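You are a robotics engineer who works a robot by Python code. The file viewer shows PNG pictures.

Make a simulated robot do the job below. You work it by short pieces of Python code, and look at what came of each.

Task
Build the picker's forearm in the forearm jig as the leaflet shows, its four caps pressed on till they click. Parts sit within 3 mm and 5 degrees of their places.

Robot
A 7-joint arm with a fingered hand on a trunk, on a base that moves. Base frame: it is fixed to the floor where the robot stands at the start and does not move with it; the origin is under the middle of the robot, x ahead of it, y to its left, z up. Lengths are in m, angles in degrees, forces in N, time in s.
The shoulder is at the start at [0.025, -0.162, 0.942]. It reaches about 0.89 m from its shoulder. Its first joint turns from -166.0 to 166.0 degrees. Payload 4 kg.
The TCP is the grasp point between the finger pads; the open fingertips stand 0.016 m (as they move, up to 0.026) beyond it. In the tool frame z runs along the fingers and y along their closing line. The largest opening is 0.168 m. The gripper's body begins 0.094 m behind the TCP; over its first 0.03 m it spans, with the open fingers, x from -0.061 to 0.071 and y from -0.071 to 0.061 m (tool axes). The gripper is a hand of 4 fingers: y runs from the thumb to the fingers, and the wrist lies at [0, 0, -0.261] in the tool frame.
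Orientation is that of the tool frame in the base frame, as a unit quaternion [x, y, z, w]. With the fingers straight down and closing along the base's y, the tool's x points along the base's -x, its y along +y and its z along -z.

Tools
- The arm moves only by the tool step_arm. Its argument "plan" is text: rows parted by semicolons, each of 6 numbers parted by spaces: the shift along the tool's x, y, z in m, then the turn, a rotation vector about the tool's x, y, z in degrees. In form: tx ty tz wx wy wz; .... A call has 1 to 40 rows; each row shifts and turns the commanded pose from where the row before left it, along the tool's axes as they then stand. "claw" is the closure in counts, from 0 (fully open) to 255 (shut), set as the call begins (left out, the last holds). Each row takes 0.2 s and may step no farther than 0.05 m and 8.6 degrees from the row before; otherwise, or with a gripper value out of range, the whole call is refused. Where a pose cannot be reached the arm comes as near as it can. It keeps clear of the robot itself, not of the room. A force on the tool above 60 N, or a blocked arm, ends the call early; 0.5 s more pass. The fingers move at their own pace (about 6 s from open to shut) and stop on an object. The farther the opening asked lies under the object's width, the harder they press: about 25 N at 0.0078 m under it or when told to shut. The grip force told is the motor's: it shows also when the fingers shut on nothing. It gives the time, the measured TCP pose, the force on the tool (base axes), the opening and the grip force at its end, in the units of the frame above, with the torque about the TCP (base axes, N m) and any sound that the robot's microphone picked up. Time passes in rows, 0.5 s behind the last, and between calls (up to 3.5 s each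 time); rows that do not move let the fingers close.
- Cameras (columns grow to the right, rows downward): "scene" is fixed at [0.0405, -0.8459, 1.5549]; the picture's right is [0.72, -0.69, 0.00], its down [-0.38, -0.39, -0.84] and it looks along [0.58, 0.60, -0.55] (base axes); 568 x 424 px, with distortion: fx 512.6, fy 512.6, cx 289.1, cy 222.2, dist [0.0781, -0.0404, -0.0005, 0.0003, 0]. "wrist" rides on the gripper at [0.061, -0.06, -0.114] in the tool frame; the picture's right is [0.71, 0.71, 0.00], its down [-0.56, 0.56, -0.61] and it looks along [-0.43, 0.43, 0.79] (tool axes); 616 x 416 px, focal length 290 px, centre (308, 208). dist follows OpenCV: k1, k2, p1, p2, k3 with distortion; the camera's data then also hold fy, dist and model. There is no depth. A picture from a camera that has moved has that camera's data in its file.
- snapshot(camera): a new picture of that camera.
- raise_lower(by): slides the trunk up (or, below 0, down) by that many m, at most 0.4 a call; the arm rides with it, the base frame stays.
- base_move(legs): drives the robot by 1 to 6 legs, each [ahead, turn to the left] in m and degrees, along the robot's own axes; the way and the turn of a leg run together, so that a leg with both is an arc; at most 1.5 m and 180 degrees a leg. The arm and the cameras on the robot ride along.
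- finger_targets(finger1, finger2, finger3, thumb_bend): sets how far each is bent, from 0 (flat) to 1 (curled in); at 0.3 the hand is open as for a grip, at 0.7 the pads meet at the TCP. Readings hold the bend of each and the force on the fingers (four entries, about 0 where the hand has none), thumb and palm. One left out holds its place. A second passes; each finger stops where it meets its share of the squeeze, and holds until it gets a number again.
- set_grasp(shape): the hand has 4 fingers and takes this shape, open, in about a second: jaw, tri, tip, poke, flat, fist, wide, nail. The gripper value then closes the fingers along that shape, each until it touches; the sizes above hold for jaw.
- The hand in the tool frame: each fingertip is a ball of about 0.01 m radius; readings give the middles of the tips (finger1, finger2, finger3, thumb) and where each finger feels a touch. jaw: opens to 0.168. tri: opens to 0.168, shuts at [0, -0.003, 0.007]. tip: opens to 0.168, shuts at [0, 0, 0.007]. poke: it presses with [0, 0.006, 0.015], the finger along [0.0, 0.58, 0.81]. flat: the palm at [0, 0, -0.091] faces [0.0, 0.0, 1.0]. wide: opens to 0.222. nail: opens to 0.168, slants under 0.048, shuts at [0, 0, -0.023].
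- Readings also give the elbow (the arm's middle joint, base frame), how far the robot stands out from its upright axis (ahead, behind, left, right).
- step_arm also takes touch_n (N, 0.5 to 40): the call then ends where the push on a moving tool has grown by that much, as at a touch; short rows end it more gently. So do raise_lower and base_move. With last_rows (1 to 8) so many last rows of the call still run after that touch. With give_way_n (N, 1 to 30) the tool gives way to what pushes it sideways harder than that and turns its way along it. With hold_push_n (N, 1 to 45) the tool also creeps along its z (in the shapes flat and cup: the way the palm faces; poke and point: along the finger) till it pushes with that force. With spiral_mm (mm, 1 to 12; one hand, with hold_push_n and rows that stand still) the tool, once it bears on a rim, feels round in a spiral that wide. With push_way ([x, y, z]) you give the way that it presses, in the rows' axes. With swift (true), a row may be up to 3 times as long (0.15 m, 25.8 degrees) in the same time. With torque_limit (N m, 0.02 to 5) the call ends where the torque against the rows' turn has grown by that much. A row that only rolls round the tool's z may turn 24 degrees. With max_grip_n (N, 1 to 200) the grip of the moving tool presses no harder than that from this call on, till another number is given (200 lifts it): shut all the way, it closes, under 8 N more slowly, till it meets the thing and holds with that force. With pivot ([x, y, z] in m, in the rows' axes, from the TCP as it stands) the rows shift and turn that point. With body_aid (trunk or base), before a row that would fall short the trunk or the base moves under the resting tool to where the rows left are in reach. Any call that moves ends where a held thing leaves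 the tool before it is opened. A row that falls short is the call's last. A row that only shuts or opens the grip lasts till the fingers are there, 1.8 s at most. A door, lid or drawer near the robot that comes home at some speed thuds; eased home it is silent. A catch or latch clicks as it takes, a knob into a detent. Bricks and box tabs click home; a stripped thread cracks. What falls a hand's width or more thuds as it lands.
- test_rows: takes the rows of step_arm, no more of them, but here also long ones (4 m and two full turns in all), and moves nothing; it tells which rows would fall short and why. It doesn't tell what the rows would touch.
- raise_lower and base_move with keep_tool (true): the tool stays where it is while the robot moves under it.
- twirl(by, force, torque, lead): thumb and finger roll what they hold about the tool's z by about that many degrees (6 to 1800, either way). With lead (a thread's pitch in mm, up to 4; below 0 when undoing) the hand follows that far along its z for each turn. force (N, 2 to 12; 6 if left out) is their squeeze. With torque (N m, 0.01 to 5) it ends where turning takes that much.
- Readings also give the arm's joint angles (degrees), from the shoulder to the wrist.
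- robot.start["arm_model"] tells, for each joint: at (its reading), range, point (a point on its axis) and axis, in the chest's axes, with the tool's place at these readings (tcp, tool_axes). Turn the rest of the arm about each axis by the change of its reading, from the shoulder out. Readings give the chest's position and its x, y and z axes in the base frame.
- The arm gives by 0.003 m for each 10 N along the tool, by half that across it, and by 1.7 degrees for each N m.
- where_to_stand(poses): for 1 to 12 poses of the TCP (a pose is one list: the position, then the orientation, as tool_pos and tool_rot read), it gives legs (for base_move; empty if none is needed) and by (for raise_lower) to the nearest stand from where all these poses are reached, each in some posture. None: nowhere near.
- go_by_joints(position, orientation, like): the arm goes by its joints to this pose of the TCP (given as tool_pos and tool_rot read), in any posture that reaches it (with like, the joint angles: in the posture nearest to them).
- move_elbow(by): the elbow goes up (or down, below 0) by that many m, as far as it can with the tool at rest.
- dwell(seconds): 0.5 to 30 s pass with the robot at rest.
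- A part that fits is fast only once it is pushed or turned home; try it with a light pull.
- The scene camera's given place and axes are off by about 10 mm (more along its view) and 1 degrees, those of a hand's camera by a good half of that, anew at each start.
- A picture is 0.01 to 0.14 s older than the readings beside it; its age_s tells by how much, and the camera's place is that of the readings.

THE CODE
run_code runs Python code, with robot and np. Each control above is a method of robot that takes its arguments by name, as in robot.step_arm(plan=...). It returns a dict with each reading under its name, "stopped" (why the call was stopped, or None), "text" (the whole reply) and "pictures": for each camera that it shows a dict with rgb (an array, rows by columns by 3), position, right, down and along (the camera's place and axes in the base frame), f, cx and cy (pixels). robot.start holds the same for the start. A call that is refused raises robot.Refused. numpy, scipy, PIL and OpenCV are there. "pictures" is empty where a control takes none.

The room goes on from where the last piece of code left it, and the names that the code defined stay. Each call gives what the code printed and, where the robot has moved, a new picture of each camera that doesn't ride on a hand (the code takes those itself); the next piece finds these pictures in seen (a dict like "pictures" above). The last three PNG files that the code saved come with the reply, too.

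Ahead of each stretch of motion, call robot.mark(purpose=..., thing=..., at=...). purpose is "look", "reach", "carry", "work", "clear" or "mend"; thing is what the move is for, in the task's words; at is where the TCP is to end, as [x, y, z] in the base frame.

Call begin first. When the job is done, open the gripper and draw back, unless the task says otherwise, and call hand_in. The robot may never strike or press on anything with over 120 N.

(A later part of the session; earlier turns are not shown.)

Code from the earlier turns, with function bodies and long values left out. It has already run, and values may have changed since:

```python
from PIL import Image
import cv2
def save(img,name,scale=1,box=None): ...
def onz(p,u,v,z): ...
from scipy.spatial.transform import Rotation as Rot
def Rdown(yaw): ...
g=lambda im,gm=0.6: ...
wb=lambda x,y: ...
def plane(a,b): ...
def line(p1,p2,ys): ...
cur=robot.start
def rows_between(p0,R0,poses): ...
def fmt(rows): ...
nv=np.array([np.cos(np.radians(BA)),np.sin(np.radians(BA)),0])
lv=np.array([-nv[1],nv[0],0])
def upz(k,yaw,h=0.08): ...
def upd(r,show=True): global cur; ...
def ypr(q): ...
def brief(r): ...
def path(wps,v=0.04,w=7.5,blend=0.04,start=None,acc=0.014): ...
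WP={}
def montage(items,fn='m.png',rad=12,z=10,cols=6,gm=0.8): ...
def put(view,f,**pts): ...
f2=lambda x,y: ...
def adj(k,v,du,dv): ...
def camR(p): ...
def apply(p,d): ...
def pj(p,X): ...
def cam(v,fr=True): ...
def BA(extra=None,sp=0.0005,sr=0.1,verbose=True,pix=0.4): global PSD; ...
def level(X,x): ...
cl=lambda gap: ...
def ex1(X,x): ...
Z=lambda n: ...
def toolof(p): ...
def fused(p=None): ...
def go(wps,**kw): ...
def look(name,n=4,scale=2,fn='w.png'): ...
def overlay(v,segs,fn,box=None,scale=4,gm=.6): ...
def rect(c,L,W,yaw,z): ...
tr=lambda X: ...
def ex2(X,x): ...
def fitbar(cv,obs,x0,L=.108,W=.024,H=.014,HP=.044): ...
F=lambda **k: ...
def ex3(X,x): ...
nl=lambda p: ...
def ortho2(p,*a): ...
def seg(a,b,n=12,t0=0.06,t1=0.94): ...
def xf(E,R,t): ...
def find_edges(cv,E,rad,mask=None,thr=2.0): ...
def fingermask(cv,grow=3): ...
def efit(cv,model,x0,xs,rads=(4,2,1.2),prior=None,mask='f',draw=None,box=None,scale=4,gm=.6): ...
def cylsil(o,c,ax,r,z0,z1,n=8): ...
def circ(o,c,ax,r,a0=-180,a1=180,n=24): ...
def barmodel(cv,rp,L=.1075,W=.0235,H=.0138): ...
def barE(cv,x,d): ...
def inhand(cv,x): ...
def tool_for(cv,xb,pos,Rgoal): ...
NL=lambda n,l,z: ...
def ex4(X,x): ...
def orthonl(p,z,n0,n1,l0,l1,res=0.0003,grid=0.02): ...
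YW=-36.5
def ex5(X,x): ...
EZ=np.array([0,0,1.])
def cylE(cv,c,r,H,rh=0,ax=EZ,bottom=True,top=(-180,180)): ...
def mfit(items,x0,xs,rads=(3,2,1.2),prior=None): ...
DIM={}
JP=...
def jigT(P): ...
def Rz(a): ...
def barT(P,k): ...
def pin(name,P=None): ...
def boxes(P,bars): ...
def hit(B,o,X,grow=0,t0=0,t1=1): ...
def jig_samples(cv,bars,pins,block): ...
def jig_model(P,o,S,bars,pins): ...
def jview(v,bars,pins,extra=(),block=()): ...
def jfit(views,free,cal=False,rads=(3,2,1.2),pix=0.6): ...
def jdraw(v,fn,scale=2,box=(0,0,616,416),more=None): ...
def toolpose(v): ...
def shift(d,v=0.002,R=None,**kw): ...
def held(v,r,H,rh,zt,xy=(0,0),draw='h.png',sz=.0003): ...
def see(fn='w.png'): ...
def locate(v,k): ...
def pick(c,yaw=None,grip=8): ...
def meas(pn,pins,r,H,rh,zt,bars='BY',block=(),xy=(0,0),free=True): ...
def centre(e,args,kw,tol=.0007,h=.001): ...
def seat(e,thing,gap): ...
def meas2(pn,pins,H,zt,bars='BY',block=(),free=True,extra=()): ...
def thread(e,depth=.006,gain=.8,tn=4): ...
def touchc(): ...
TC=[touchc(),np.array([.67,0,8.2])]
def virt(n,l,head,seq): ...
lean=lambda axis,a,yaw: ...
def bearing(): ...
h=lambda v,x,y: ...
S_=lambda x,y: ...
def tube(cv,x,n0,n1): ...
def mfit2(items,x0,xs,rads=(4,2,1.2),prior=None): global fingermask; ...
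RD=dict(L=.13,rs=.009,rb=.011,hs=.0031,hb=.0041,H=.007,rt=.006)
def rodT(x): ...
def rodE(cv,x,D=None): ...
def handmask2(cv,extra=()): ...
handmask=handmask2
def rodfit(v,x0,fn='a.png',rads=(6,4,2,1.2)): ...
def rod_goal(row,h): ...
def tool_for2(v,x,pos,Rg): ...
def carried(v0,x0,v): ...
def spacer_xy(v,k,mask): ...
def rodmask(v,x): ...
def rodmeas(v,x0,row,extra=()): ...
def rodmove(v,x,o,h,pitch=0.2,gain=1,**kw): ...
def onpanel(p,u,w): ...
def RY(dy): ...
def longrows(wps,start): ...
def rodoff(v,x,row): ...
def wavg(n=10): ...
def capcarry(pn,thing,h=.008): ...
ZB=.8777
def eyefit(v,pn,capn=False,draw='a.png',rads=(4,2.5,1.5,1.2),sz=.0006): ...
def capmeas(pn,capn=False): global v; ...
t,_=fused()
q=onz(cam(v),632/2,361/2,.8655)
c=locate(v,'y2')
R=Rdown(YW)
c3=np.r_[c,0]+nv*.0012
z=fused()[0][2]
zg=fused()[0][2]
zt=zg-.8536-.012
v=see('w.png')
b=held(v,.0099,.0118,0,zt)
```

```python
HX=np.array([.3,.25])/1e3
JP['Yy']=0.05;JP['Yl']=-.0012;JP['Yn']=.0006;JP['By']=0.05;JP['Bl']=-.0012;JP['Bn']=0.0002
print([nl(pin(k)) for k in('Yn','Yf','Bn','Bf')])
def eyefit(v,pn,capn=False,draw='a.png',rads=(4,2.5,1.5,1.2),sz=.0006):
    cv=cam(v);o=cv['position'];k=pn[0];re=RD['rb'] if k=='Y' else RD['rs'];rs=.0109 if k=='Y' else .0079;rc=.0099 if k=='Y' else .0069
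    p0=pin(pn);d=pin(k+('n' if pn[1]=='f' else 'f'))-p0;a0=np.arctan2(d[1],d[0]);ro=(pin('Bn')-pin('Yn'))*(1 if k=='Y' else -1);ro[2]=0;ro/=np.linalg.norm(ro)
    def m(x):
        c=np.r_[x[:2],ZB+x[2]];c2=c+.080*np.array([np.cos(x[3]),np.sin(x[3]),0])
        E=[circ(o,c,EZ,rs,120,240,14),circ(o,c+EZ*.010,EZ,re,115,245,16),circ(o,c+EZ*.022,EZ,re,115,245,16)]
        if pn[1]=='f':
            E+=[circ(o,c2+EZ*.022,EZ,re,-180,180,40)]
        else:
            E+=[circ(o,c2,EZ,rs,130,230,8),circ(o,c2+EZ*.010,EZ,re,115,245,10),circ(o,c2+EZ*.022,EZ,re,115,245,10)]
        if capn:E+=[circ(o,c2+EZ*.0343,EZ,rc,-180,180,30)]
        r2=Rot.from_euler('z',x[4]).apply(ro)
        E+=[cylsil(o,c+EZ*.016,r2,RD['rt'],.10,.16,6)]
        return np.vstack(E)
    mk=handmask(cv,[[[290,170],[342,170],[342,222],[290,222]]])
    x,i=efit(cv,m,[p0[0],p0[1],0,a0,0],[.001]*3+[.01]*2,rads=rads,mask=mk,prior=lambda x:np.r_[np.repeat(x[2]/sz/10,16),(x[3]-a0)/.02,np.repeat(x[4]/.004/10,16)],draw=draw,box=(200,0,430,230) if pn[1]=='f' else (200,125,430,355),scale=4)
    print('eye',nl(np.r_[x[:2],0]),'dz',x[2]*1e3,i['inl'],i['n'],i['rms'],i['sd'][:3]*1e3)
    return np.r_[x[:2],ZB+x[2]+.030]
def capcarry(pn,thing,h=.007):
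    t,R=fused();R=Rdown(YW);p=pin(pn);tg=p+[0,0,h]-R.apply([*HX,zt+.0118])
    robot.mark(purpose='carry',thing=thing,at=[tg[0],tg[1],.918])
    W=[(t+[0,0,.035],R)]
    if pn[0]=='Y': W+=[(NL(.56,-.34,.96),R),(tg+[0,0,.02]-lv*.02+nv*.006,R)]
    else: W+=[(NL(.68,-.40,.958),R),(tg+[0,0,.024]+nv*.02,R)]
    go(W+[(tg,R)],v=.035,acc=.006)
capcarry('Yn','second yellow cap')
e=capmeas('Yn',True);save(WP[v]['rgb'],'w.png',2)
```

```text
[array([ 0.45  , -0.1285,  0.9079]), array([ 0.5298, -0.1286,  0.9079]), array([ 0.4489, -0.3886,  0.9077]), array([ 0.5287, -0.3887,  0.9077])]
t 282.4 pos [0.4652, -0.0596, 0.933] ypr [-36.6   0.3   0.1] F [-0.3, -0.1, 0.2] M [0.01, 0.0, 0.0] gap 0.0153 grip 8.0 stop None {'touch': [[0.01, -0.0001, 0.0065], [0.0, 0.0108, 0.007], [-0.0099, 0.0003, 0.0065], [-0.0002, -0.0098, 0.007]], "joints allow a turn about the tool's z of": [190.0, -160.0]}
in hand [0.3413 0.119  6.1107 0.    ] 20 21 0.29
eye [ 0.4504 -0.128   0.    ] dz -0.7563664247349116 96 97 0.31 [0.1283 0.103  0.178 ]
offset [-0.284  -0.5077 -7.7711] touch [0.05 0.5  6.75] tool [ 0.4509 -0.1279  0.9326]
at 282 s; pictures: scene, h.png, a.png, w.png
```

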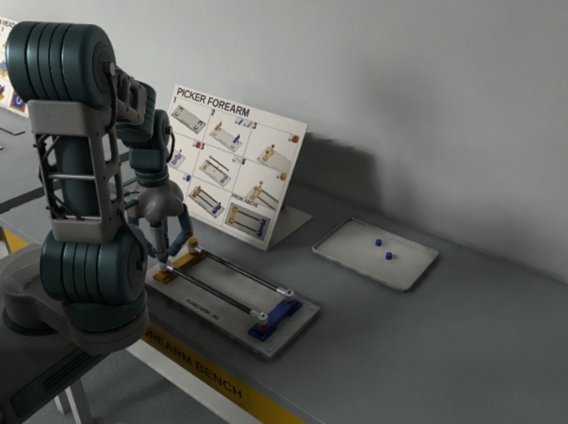

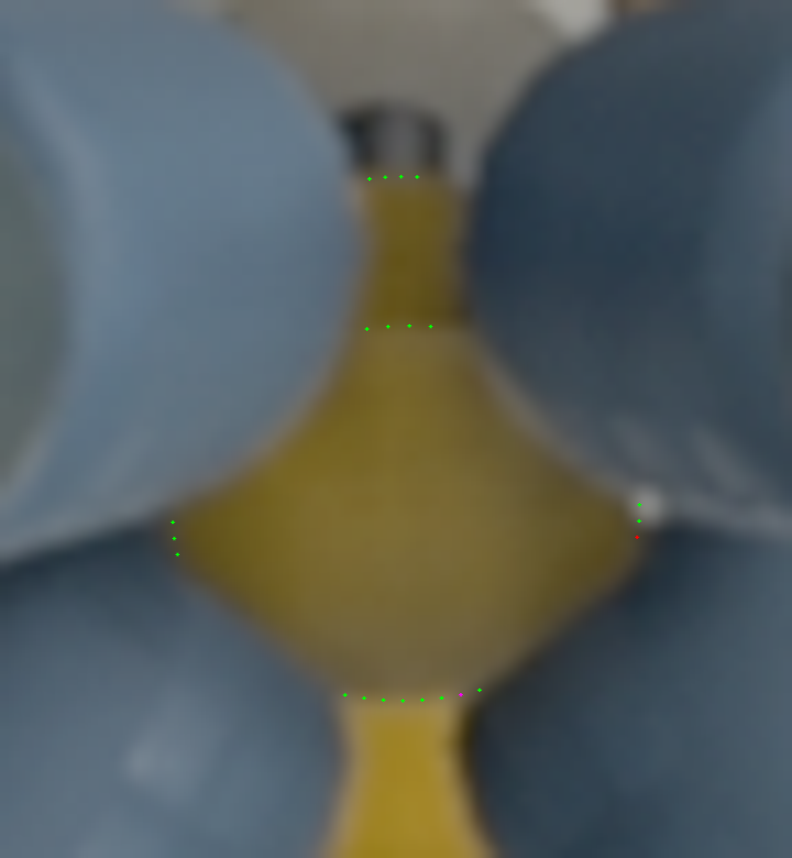

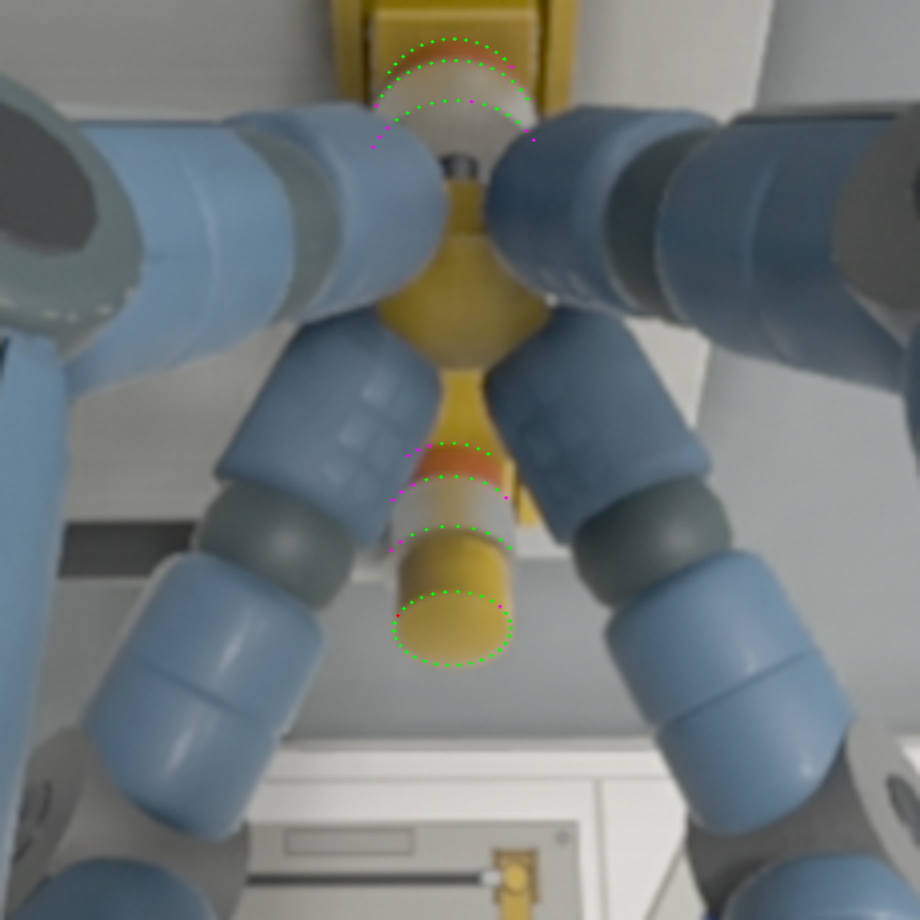

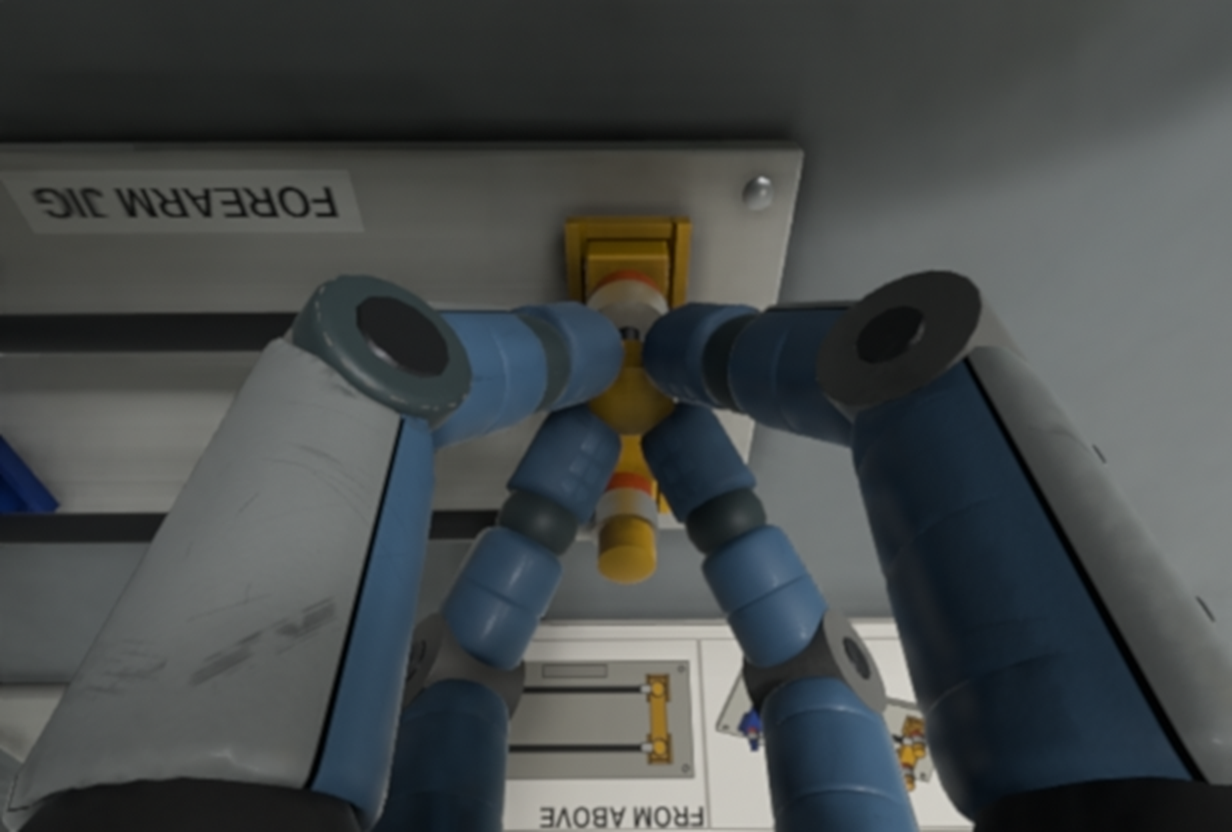

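```python
def thread2(e,depth=.008,gain=.7,tn=4):
    t,R=fused();tg=t+[e[0]*gain,e[1]*gain,0]
    go([(tg+[0,0,min(-.0005,e[2]*.5)],R),(tg+[0,0,e[2]-depth],R)],v=0.0013,blend=0.001,touch_n=tn,test=False)
thread2(e-nv*.0004)
e=capmeas('Yn',True)
```

```text
t 285.3 pos [0.4634, -0.061, 0.9195] ypr [-36.5   0.4   0.1] F [-1.6, 0.6, 1.9] M [-0.01, 0.0, -0.01] gap 0.0153 grip 8.1 stop None {'touch': [[0.01, -0.0003, 0.0061], [-0.0005, 0.0103, 0.0075], [-0.0094, 0.0, 0.0059], [-0.0003, -0.01, 0.007]], "joints allow a turn about the tool's z of": [190.0, -160.0]}
in hand [0.4713 0.0442 6.0942 0.    ] 20 22 0.29
eye [ 0.4496 -0.1284  0.    ] dz -0.2729458061568691 83 87 0.32 [0.1344 0.125  0.1679]
offset [0.1907 0.3706 5.8877] touch [0.3   0.15  6.625] tool [ 0.4498 -0.1293  0.9194]
at 285 s; pictures: scene, h.png, a.png
```

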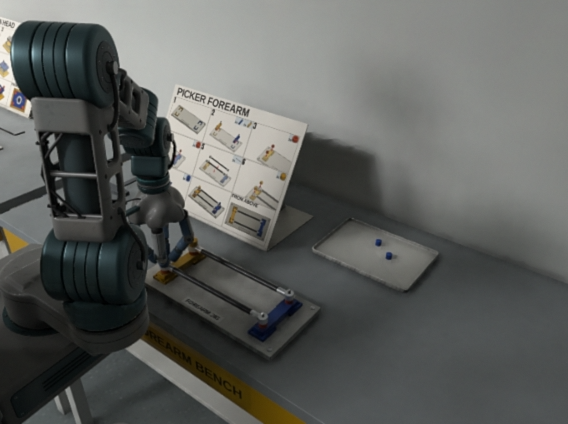

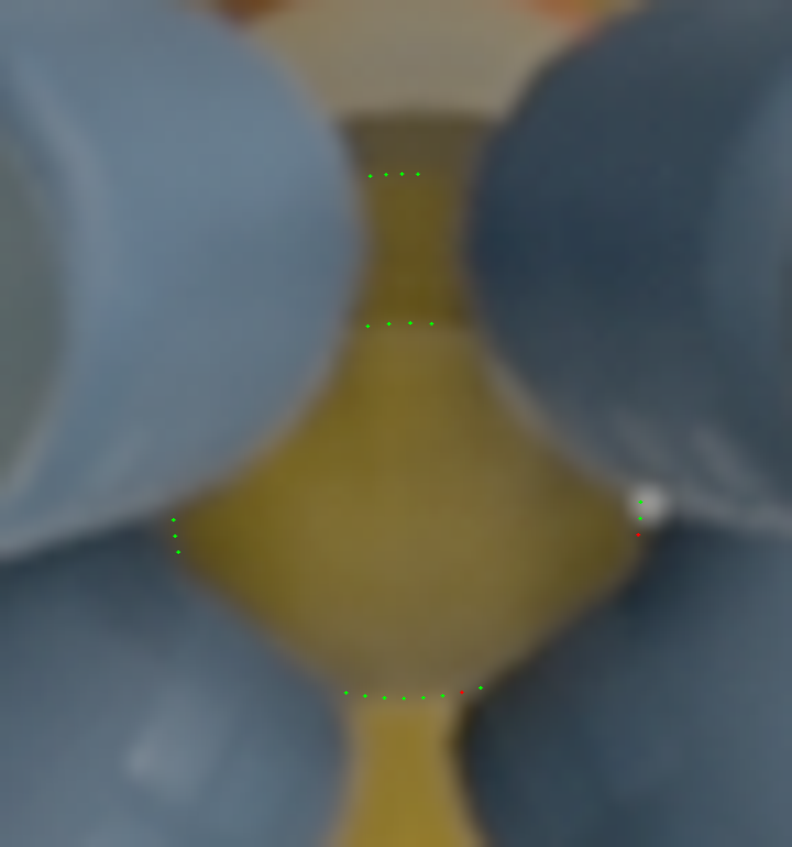

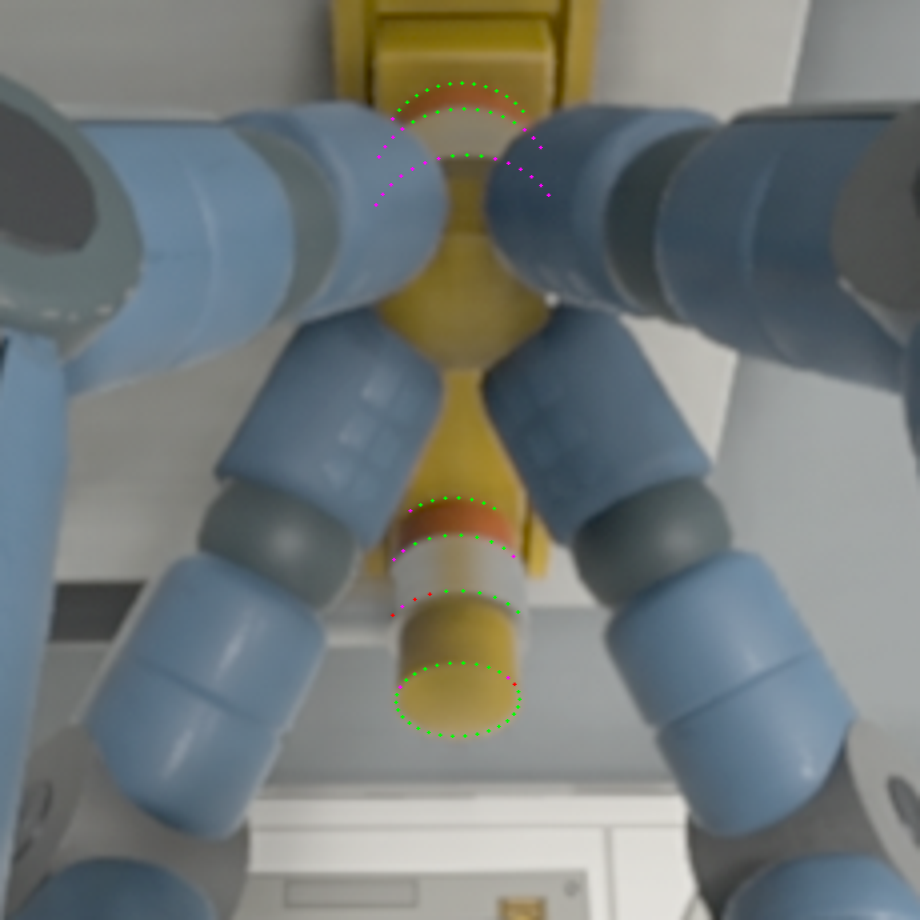

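```python
t,R=fused();robot.mark(purpose='work',thing='second yellow cap',at=[t[0],t[1],.915])
shift([-.0004,.0003,-.008],v=.0012,touch_n=22,claw=255,max_grip_n=16)
print(cur.get('heard'),cur['finger forces'])
```

```text
t 286.9 pos [0.4644, -0.0586, 0.915] ypr [-36.6   0.3   0.5] F [0.1, -0.6, 14.3] M [0.01, -0.02, 0.03] gap 0.0179 grip 15.3 stop None {'touch': [[0.0097, -0.0001, 0.0059], [0.0001, 0.0097, 0.0064], [-0.0095, -0.0001, 0.0059], [-0.0007, -0.0101, 0.0057]], "joints allow a turn about the tool's z of": [190.0, -160.0], 'heard': 'snap'}
snap [16.9, 18.1, 17.2, 0.0, 17.6, 0.1]
at 287 s; pictures: scene
```

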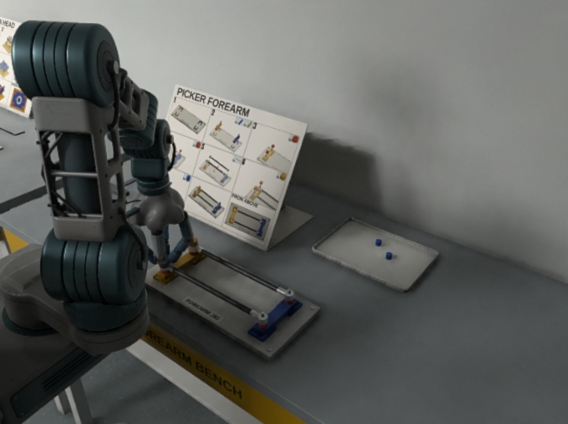

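```python
shift([0,0,.0105],v=.0025,max_grip_n=10,extra=3)
v=see(None);b=held(v,.0099,.0118,0,zt-.0004,HX);p=eyefit(v,'Yn',True,sz=.005);print(nl(p-b)*1e3,toolpose(v)[0])
```

```text
t 288.6 pos [0.4646, -0.0589, 0.9206] ypr [-36.5   0.3   0.1] F [0.5, -1.2, -2.4] M [-0.03, -0.01, 0.0] gap 0.0173 grip 9.9 stop None {'mean force': [0.91, -0.06, -2.08], 'touch': [[0.0098, 0.0003, 0.0055], [-0.0004, 0.0098, 0.0066], [-0.0096, 0.0005, 0.0062], [-0.0004, -0.0101, 0.0062]], "joints allow a turn about the tool's z of": [190.0, -160.0]}
in hand [ 0.4346 -0.0616  5.6826  0.    ] 16 20 0.29
eye [ 0.4515 -0.1277  0.    ] dz 0.39875436777397066 79 85 0.33 [0.1218 0.1348 0.1773]
[ 1.3415 -0.5126  4.5775] [ 0.4644 -0.0596  0.921 ]
at 289 s; pictures: scene, h.png, a.png
```

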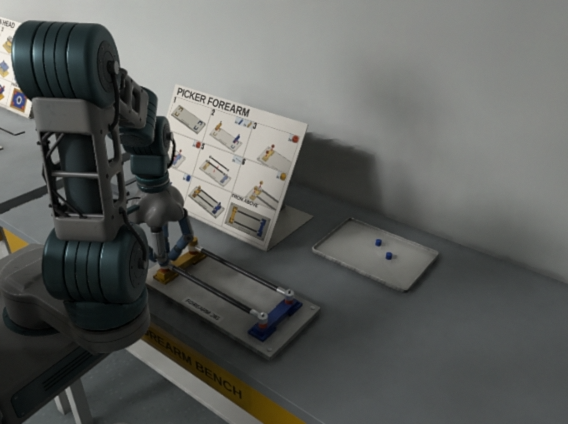

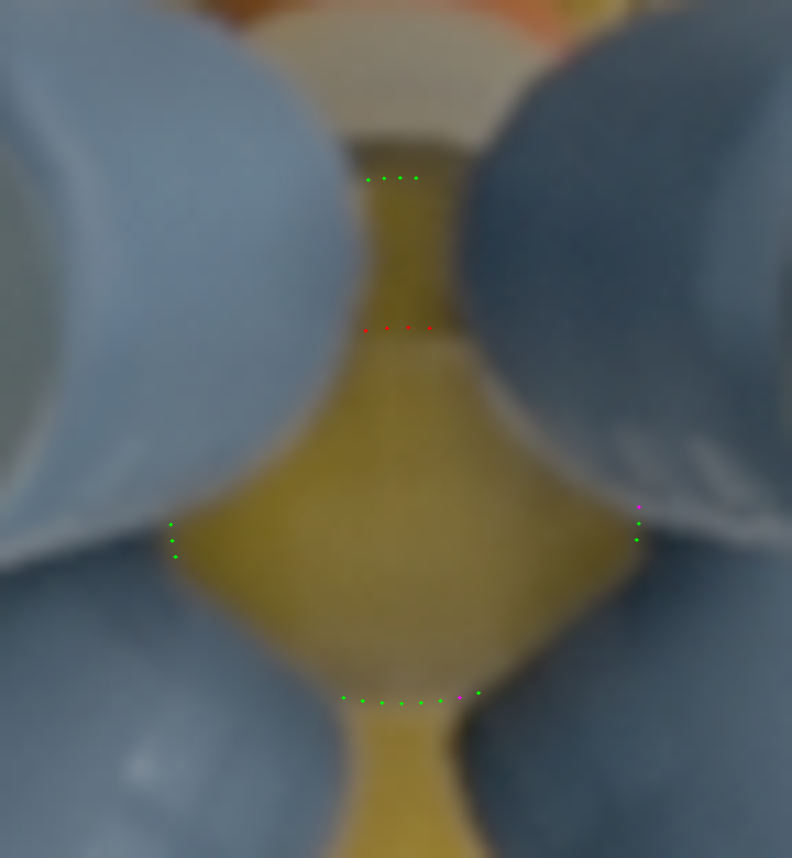

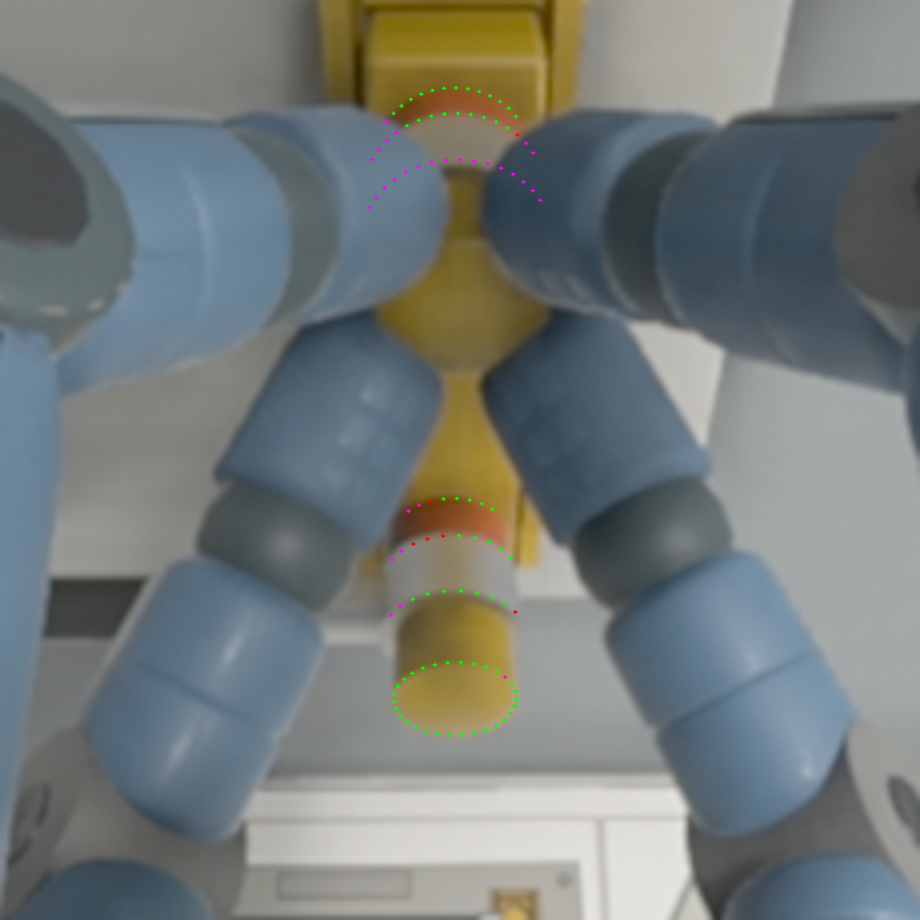

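```python
shift([0,0,-.0038],v=.002)
t,R=fused()
robot.mark(purpose='clear',thing='second yellow cap',at=[t[0],t[1],.955])
upd(robot.step_arm(plan=Z(1),claw=cl(.028)))
shift([0,0,.036],v=.016)
v=see('a.png')
DIM['b1'][:2]=.8887,-.2922;DIM['b2'][:2]=.8637,-.3396
c=DIM['b2'][:2]
robot.mark(purpose='reach',thing='first blue cap',at=[c[0],c[1],.872])
R=Rdown(YW)
go([(NL(.57,-.35,.962),R),(NL(.78,-.455,.93),R),([c[0],c[1],.894],R)],claw=cl(.025),acc=.011)
v=see('w.png');c=locate(v,'b2');print(cur['fingertips'])
```

```text
t 289.5 pos [0.4623, -0.0597, 0.9182] ypr [-36.4   0.4   0.2] F [0.7, 0.7, -0.8] M [0.03, -0.04, 0.0] gap 0.0174 grip 10.5 stop None {'touch': [[0.0107, 0.0003, 0.0062], [0.0, 0.0095, 0.0062], [-0.0104, -0.0001, 0.0057], [0.0, -0.0103, 0.006]], "joints allow a turn about the tool's z of": [190.0, -160.0]}
t 290.8 pos [0.4623, -0.0597, 0.9182] ypr [-36.5   0.3   0.1] F [0.1, 0.5, -0.6] M [0.02, -0.01, -0.01] gap 0.0271 grip 0.0 stop None {'mean force': [0.2, 0.11, -0.39], "joints allow a turn about the tool's z of": [190.0, -160.0]}
t 291.7 pos [0.4619, -0.0602, 0.9556] ypr [-36.5   0.2   0.3] F [-0.7, 0.6, 0.4] M [-0.05, -0.01, 0.02] gap 0.0269 grip 0.1 stop None {"joints allow a turn about the tool's z of": [190.0, -160.0]}
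t 295.6 pos [0.8648, -0.34, 0.8947] ypr [-36.3   0.   -0.3] F [0.1, -1.1, -0.2] M [0.01, 0.03, 0.02] gap 0.0245 grip 0.0 stop None {"joints allow a turn about the tool's z of": [250.0, -100.0]}
b2 at [ 0.8637 -0.3395] shift [-0.0206  0.1377] 38 39 tool [ 0.8649 -0.3406  0.8944]
[[0.0219, -0.0009, 0.0071], [0.0006, 0.0217, 0.0072], [-0.022, 0.0001, 0.0071], [-0.0002, -0.0223, 0.0069]]
at 296 s; pictures: scene, a.png, w.png, h.png
```

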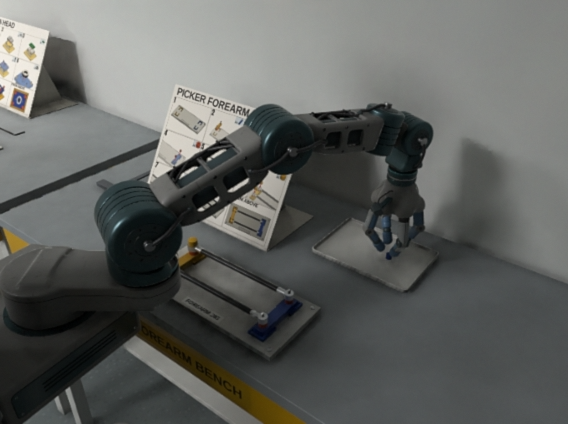

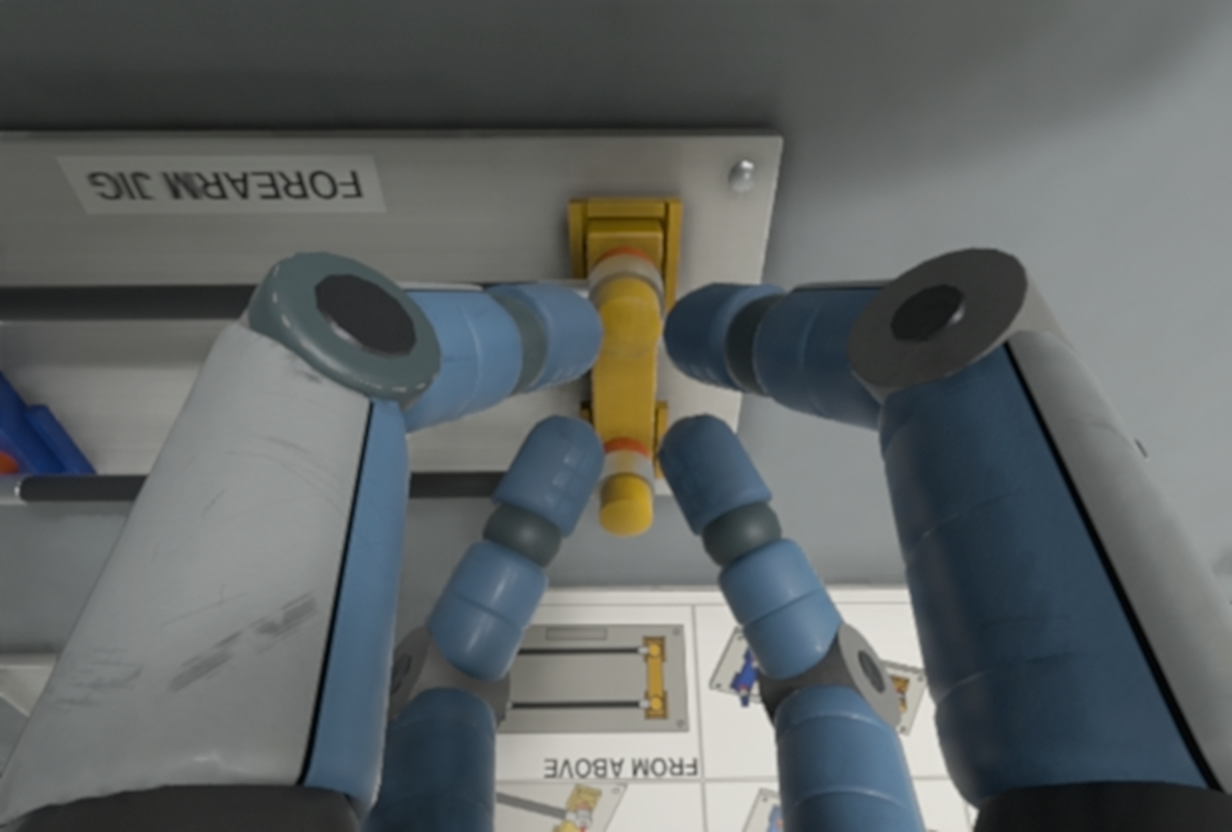

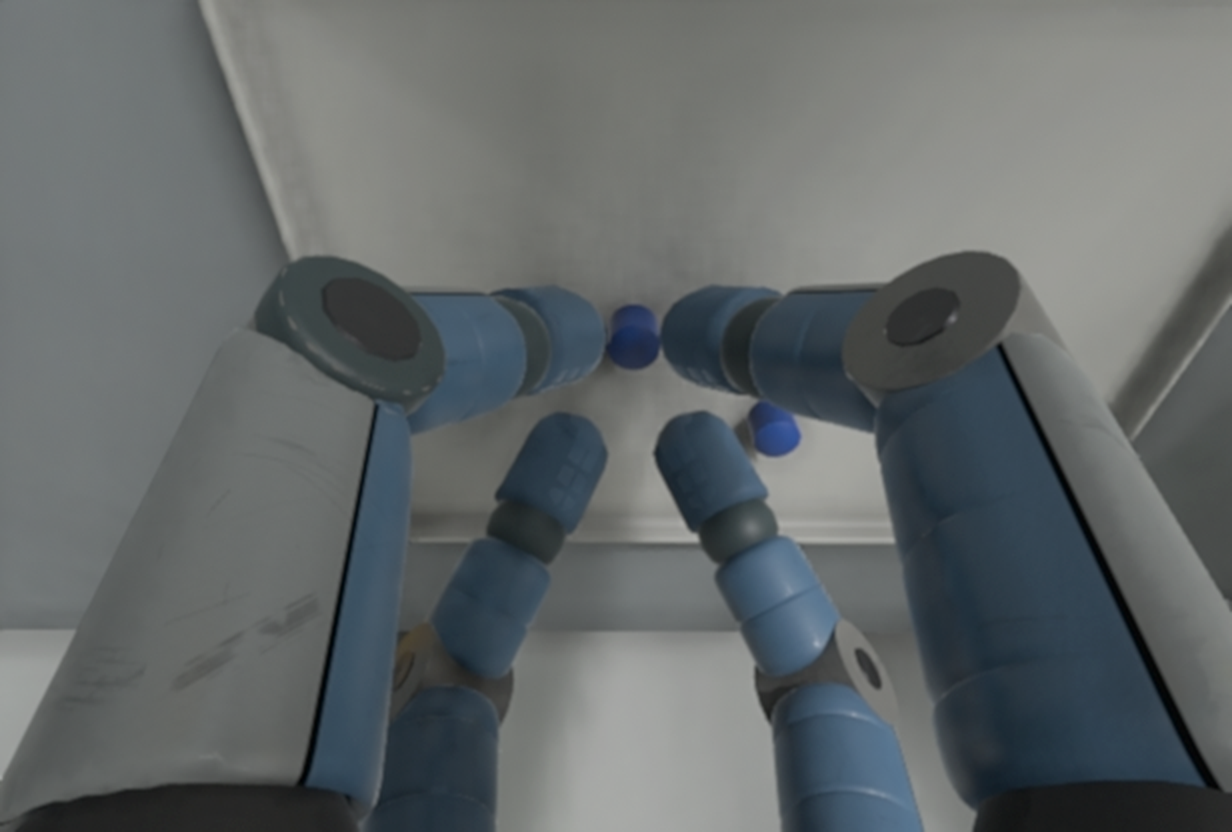

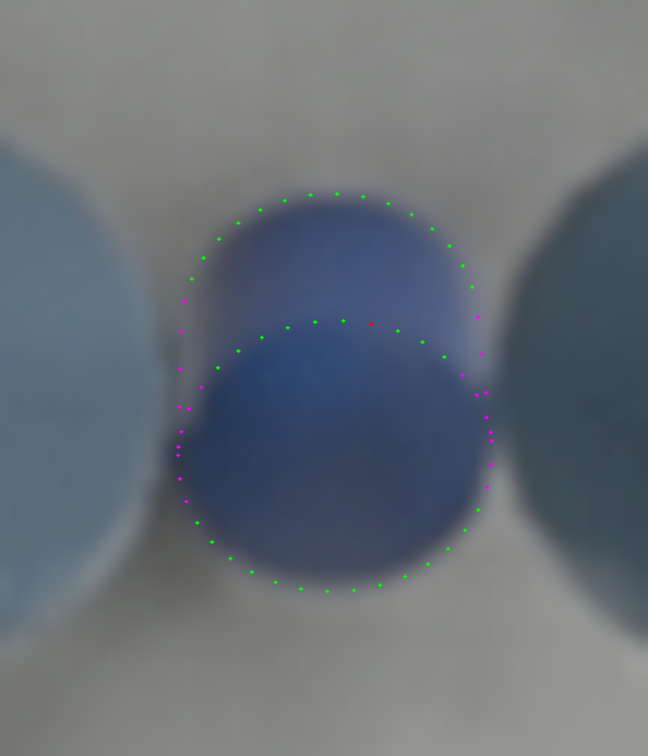

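```python
t,_=fused();cc=t[:2]+.75*(c-t[:2])
zg=pick(cc,grip=8);zt=zg-.8536-.012;print(zg,zt,cur['fingertips'],fused()[0][:2]-c)
v=see('w.png');save(g(wavg(6),.5),'h.png',10,(281,150,351,235))
```

```text
t 298.2 pos [0.8636, -0.3393, 0.8725] ypr [-36.7  -0.1   0.1] F [0.0, 0.1, 0.3] M [-0.01, -0.05, 0.06] gap 0.0245 grip 0.0 stop stopped in row 11: the force on the tool changed by as much as was asked; the commanded pose now lies on the row's line, as far along as the tool got {'touch': [None, None, None, [0.0004, -0.0229, 0.0174]], "joints allow a turn about the tool's z of": [250.0, -100.0], 'stopped in row 11': "the force on the tool changed by as much as was asked; the commanded pose now lies on the row's line, as far along as the tool got"}
touch z 0.8721301092765423
t 299.5 pos [0.865, -0.3379, 0.8717] ypr [-36.7  -0.    0.3] F [-0.2, -0.1, 0.5] M [0.01, 0.01, 0.03] gap 0.0089 grip 7.8 stop None {'mean force': [-0.44, -0.12, 0.88], 'touch': [[0.0072, -0.0005, 0.007], [0.0, 0.0071, 0.0062], [-0.0071, -0.001, 0.0063], [-0.0005, -0.0063, 0.0066]], "joints allow a turn about the tool's z of": [250.0, -100.0]}
[6.7, 7.6, 7.0, 0.0, 8.3, 0.1] [0.05  0.4   6.525]
0.8714838455069661 0.005883845506966089 [[0.014, 0.0, 0.0066], [-0.0004, 0.0152, 0.0063], [-0.015, -0.0001, 0.0061], [-0.0006, -0.0124, 0.0069]] [0.0008 0.0015]
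at 300 s; pictures: scene, w.png, h.png
```

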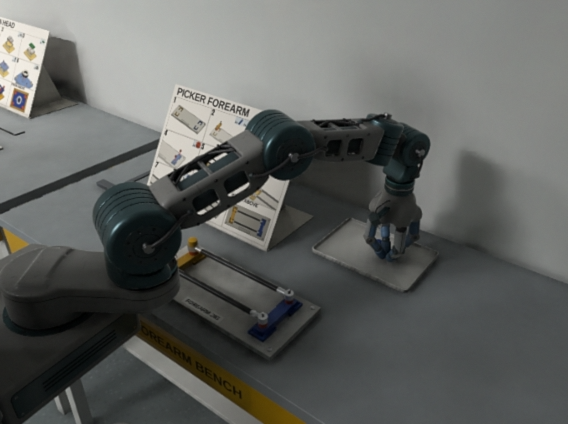

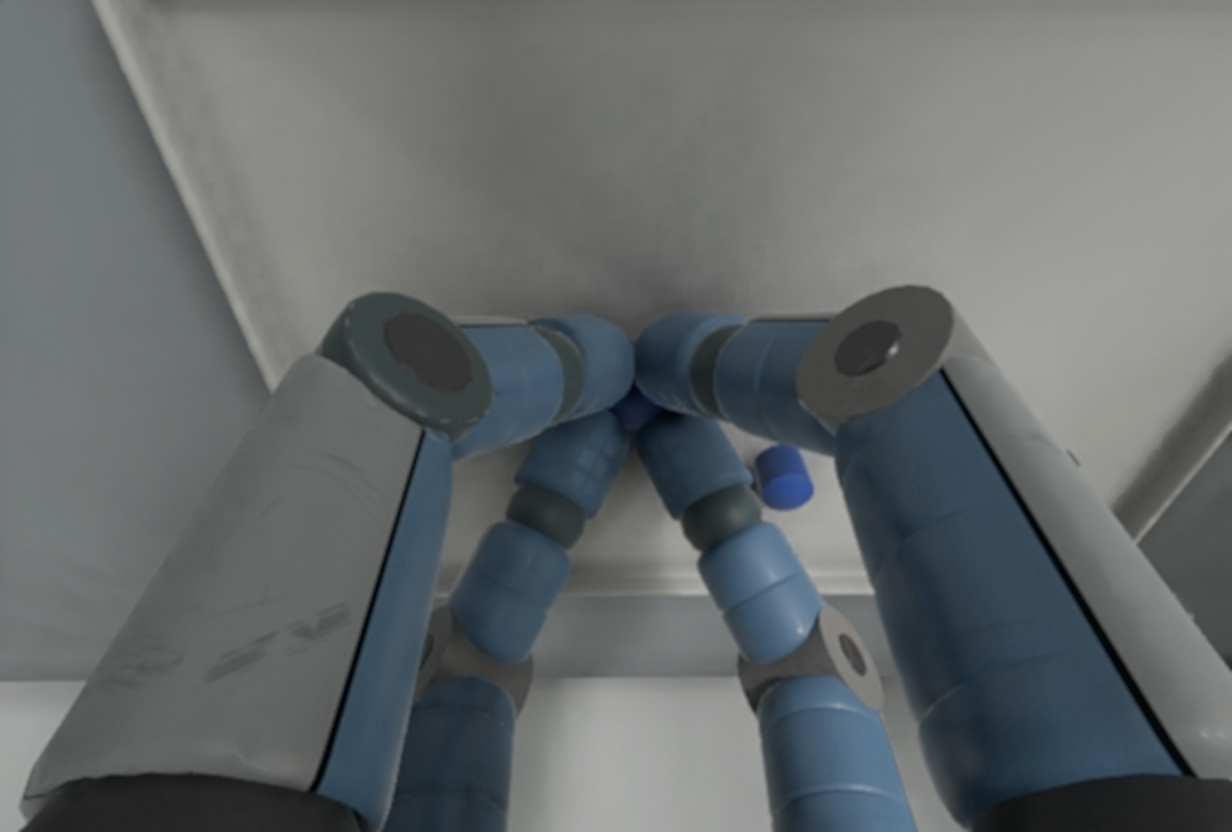

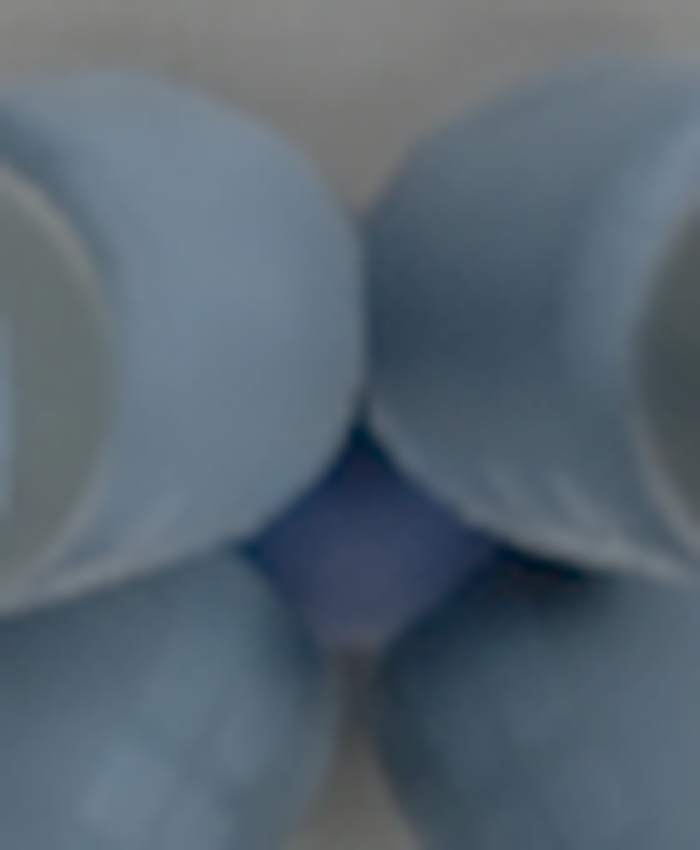

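```python
def touch2():
    T=np.array([t if t is not None else [np.nan]*3 for t in cur['touch']]);return np.array([(T[0,0]+T[2,0])/2,(T[1,1]+T[3,1])/2])
TC.clear();TC.append(touchc());HX=np.array([0,.6])/1e3
capcarry('Bf','first blue cap')
def bluemeas(pn,capn=False):
    global v
    v=see(None);TC.append(touchc());xy=np.nanmean(TC,0)[:2]/1e3;t,R=toolpose(v);ax=R.apply([0,0,-1.]);top=t+R.apply([*xy,zt]);b=top-ax*.0118
    p=eyefit(v,pn,capn);e=p-b;print('offset',nl(e)*1e3,'touch',TC[-1],xy*1e3,'tool',nl(t),cur['fingertips'])
    cv=cam(v);box=(281,140,351,235);sc=10;I=np.array(Image.fromarray(g(wavg(6),.5)).crop(box).resize((700,950),Image.BICUBIC))
    for q in pj(cv,circ(cv['position'],top,ax,.0069,n=36)[:,:3]): cv2.circle(I,tuple(int(round(k)) for k in (q+.5-box[:2])*sc),1,(255,255,0),-1)
    save(I,'h.png');return e
e=bluemeas('Bf')
```

```text
t 302.9 pos [0.5805, -0.3086, 0.9346] ypr [-36.4   0.   -0.3] F [-0.1, -0.1, 0.1] M [0.04, 0.0, 0.03] gap 0.0092 grip 8.1 stop None {'touch': [[0.0069, -0.0009, 0.0057], [-0.0006, 0.0083, 0.0069], [-0.0072, -0.0003, 0.0063], [0.0, -0.0067, 0.0069]], "joints allow a turn about the tool's z of": [240.0, -100.0]}
eye [ 0.53   -0.3878  0.    ] dz -1.1409529376853744 59 61 0.31 [0.0642 0.1514 0.2416]
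offset [ 1.3037  2.5791 -9.4276] touch [-0.15  0.8   6.45] [-0.05  0.6 ] tool [ 0.5283 -0.3907  0.9337] [[0.0137, -0.0008, 0.0066], [0.0001, 0.0158, 0.0057], [-0.015, -0.0001, 0.0061], [-0.0006, -0.0124, 0.0069]]
at 303 s; pictures: scene, a.png, h.png
```

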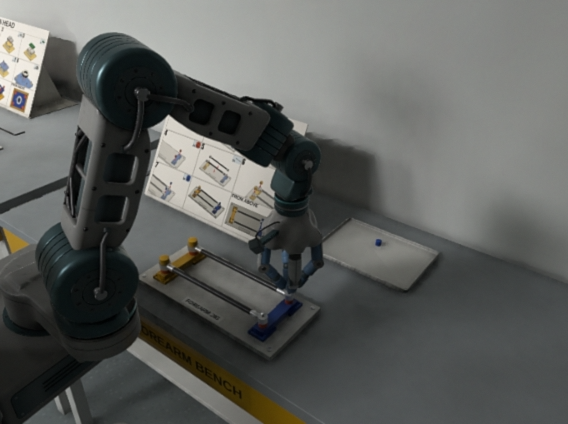

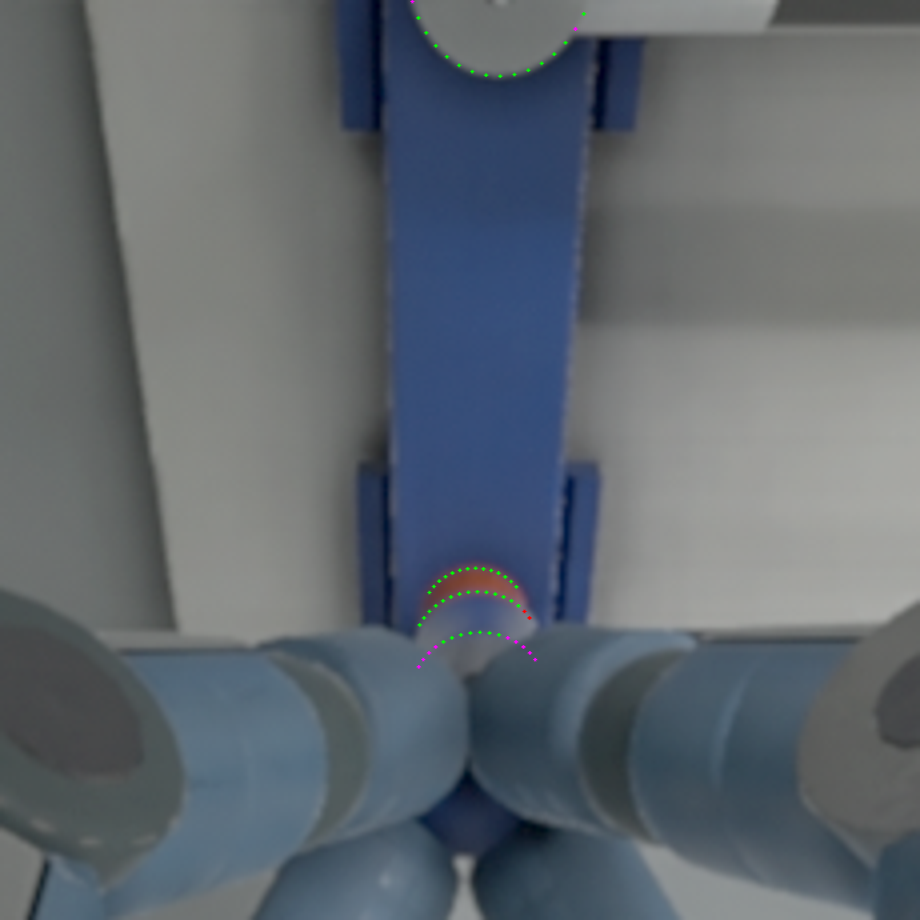

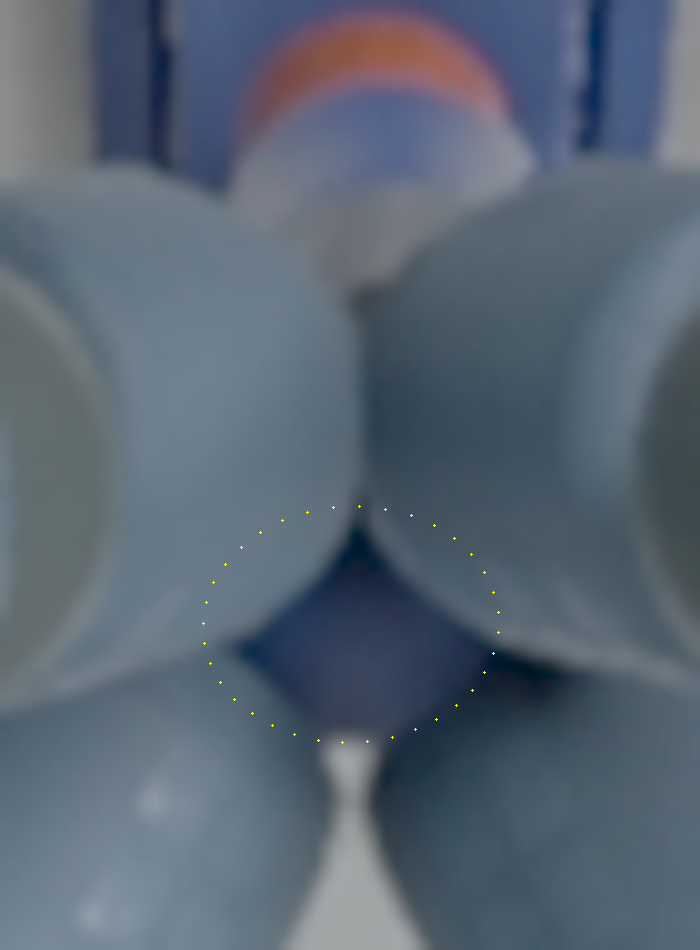

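```python
e2=e-nv*.0003
shift([e2[0]*.7,e2[1]*.7,e[2]+.003],v=.003)
e=bluemeas('Bf')
```

```text
t 303.7 pos [0.5809, -0.3062, 0.9277] ypr [-36.4   0.   -0.3] F [-0.6, -0.2, 0.2] M [0.03, 0.02, 0.0] gap 0.0092 grip 7.8 stop None {'touch': [[0.0068, 0.0002, 0.0061], [0.0, 0.0081, 0.0061], [-0.0065, -0.0005, 0.0065], [0.0, -0.0057, 0.0067]], "joints allow a turn about the tool's z of": [240.0, -100.0]}
eye [ 0.5294 -0.3879  0.    ] dz -0.9208718984782578 51 52 0.29 [0.061  0.1738 0.2564]
offset [ 0.0827  0.3262 -2.7601] touch [0.15 1.2  6.35] [0.0167 0.8   ] tool [ 0.5288 -0.3888  0.9272] [[0.0137, -0.0008, 0.0066], [0.0001, 0.0158, 0.0057], [-0.015, -0.0001, 0.0061], [-0.0006, -0.0124, 0.0069]]
at 304 s; pictures: scene, a.png, h.png
```

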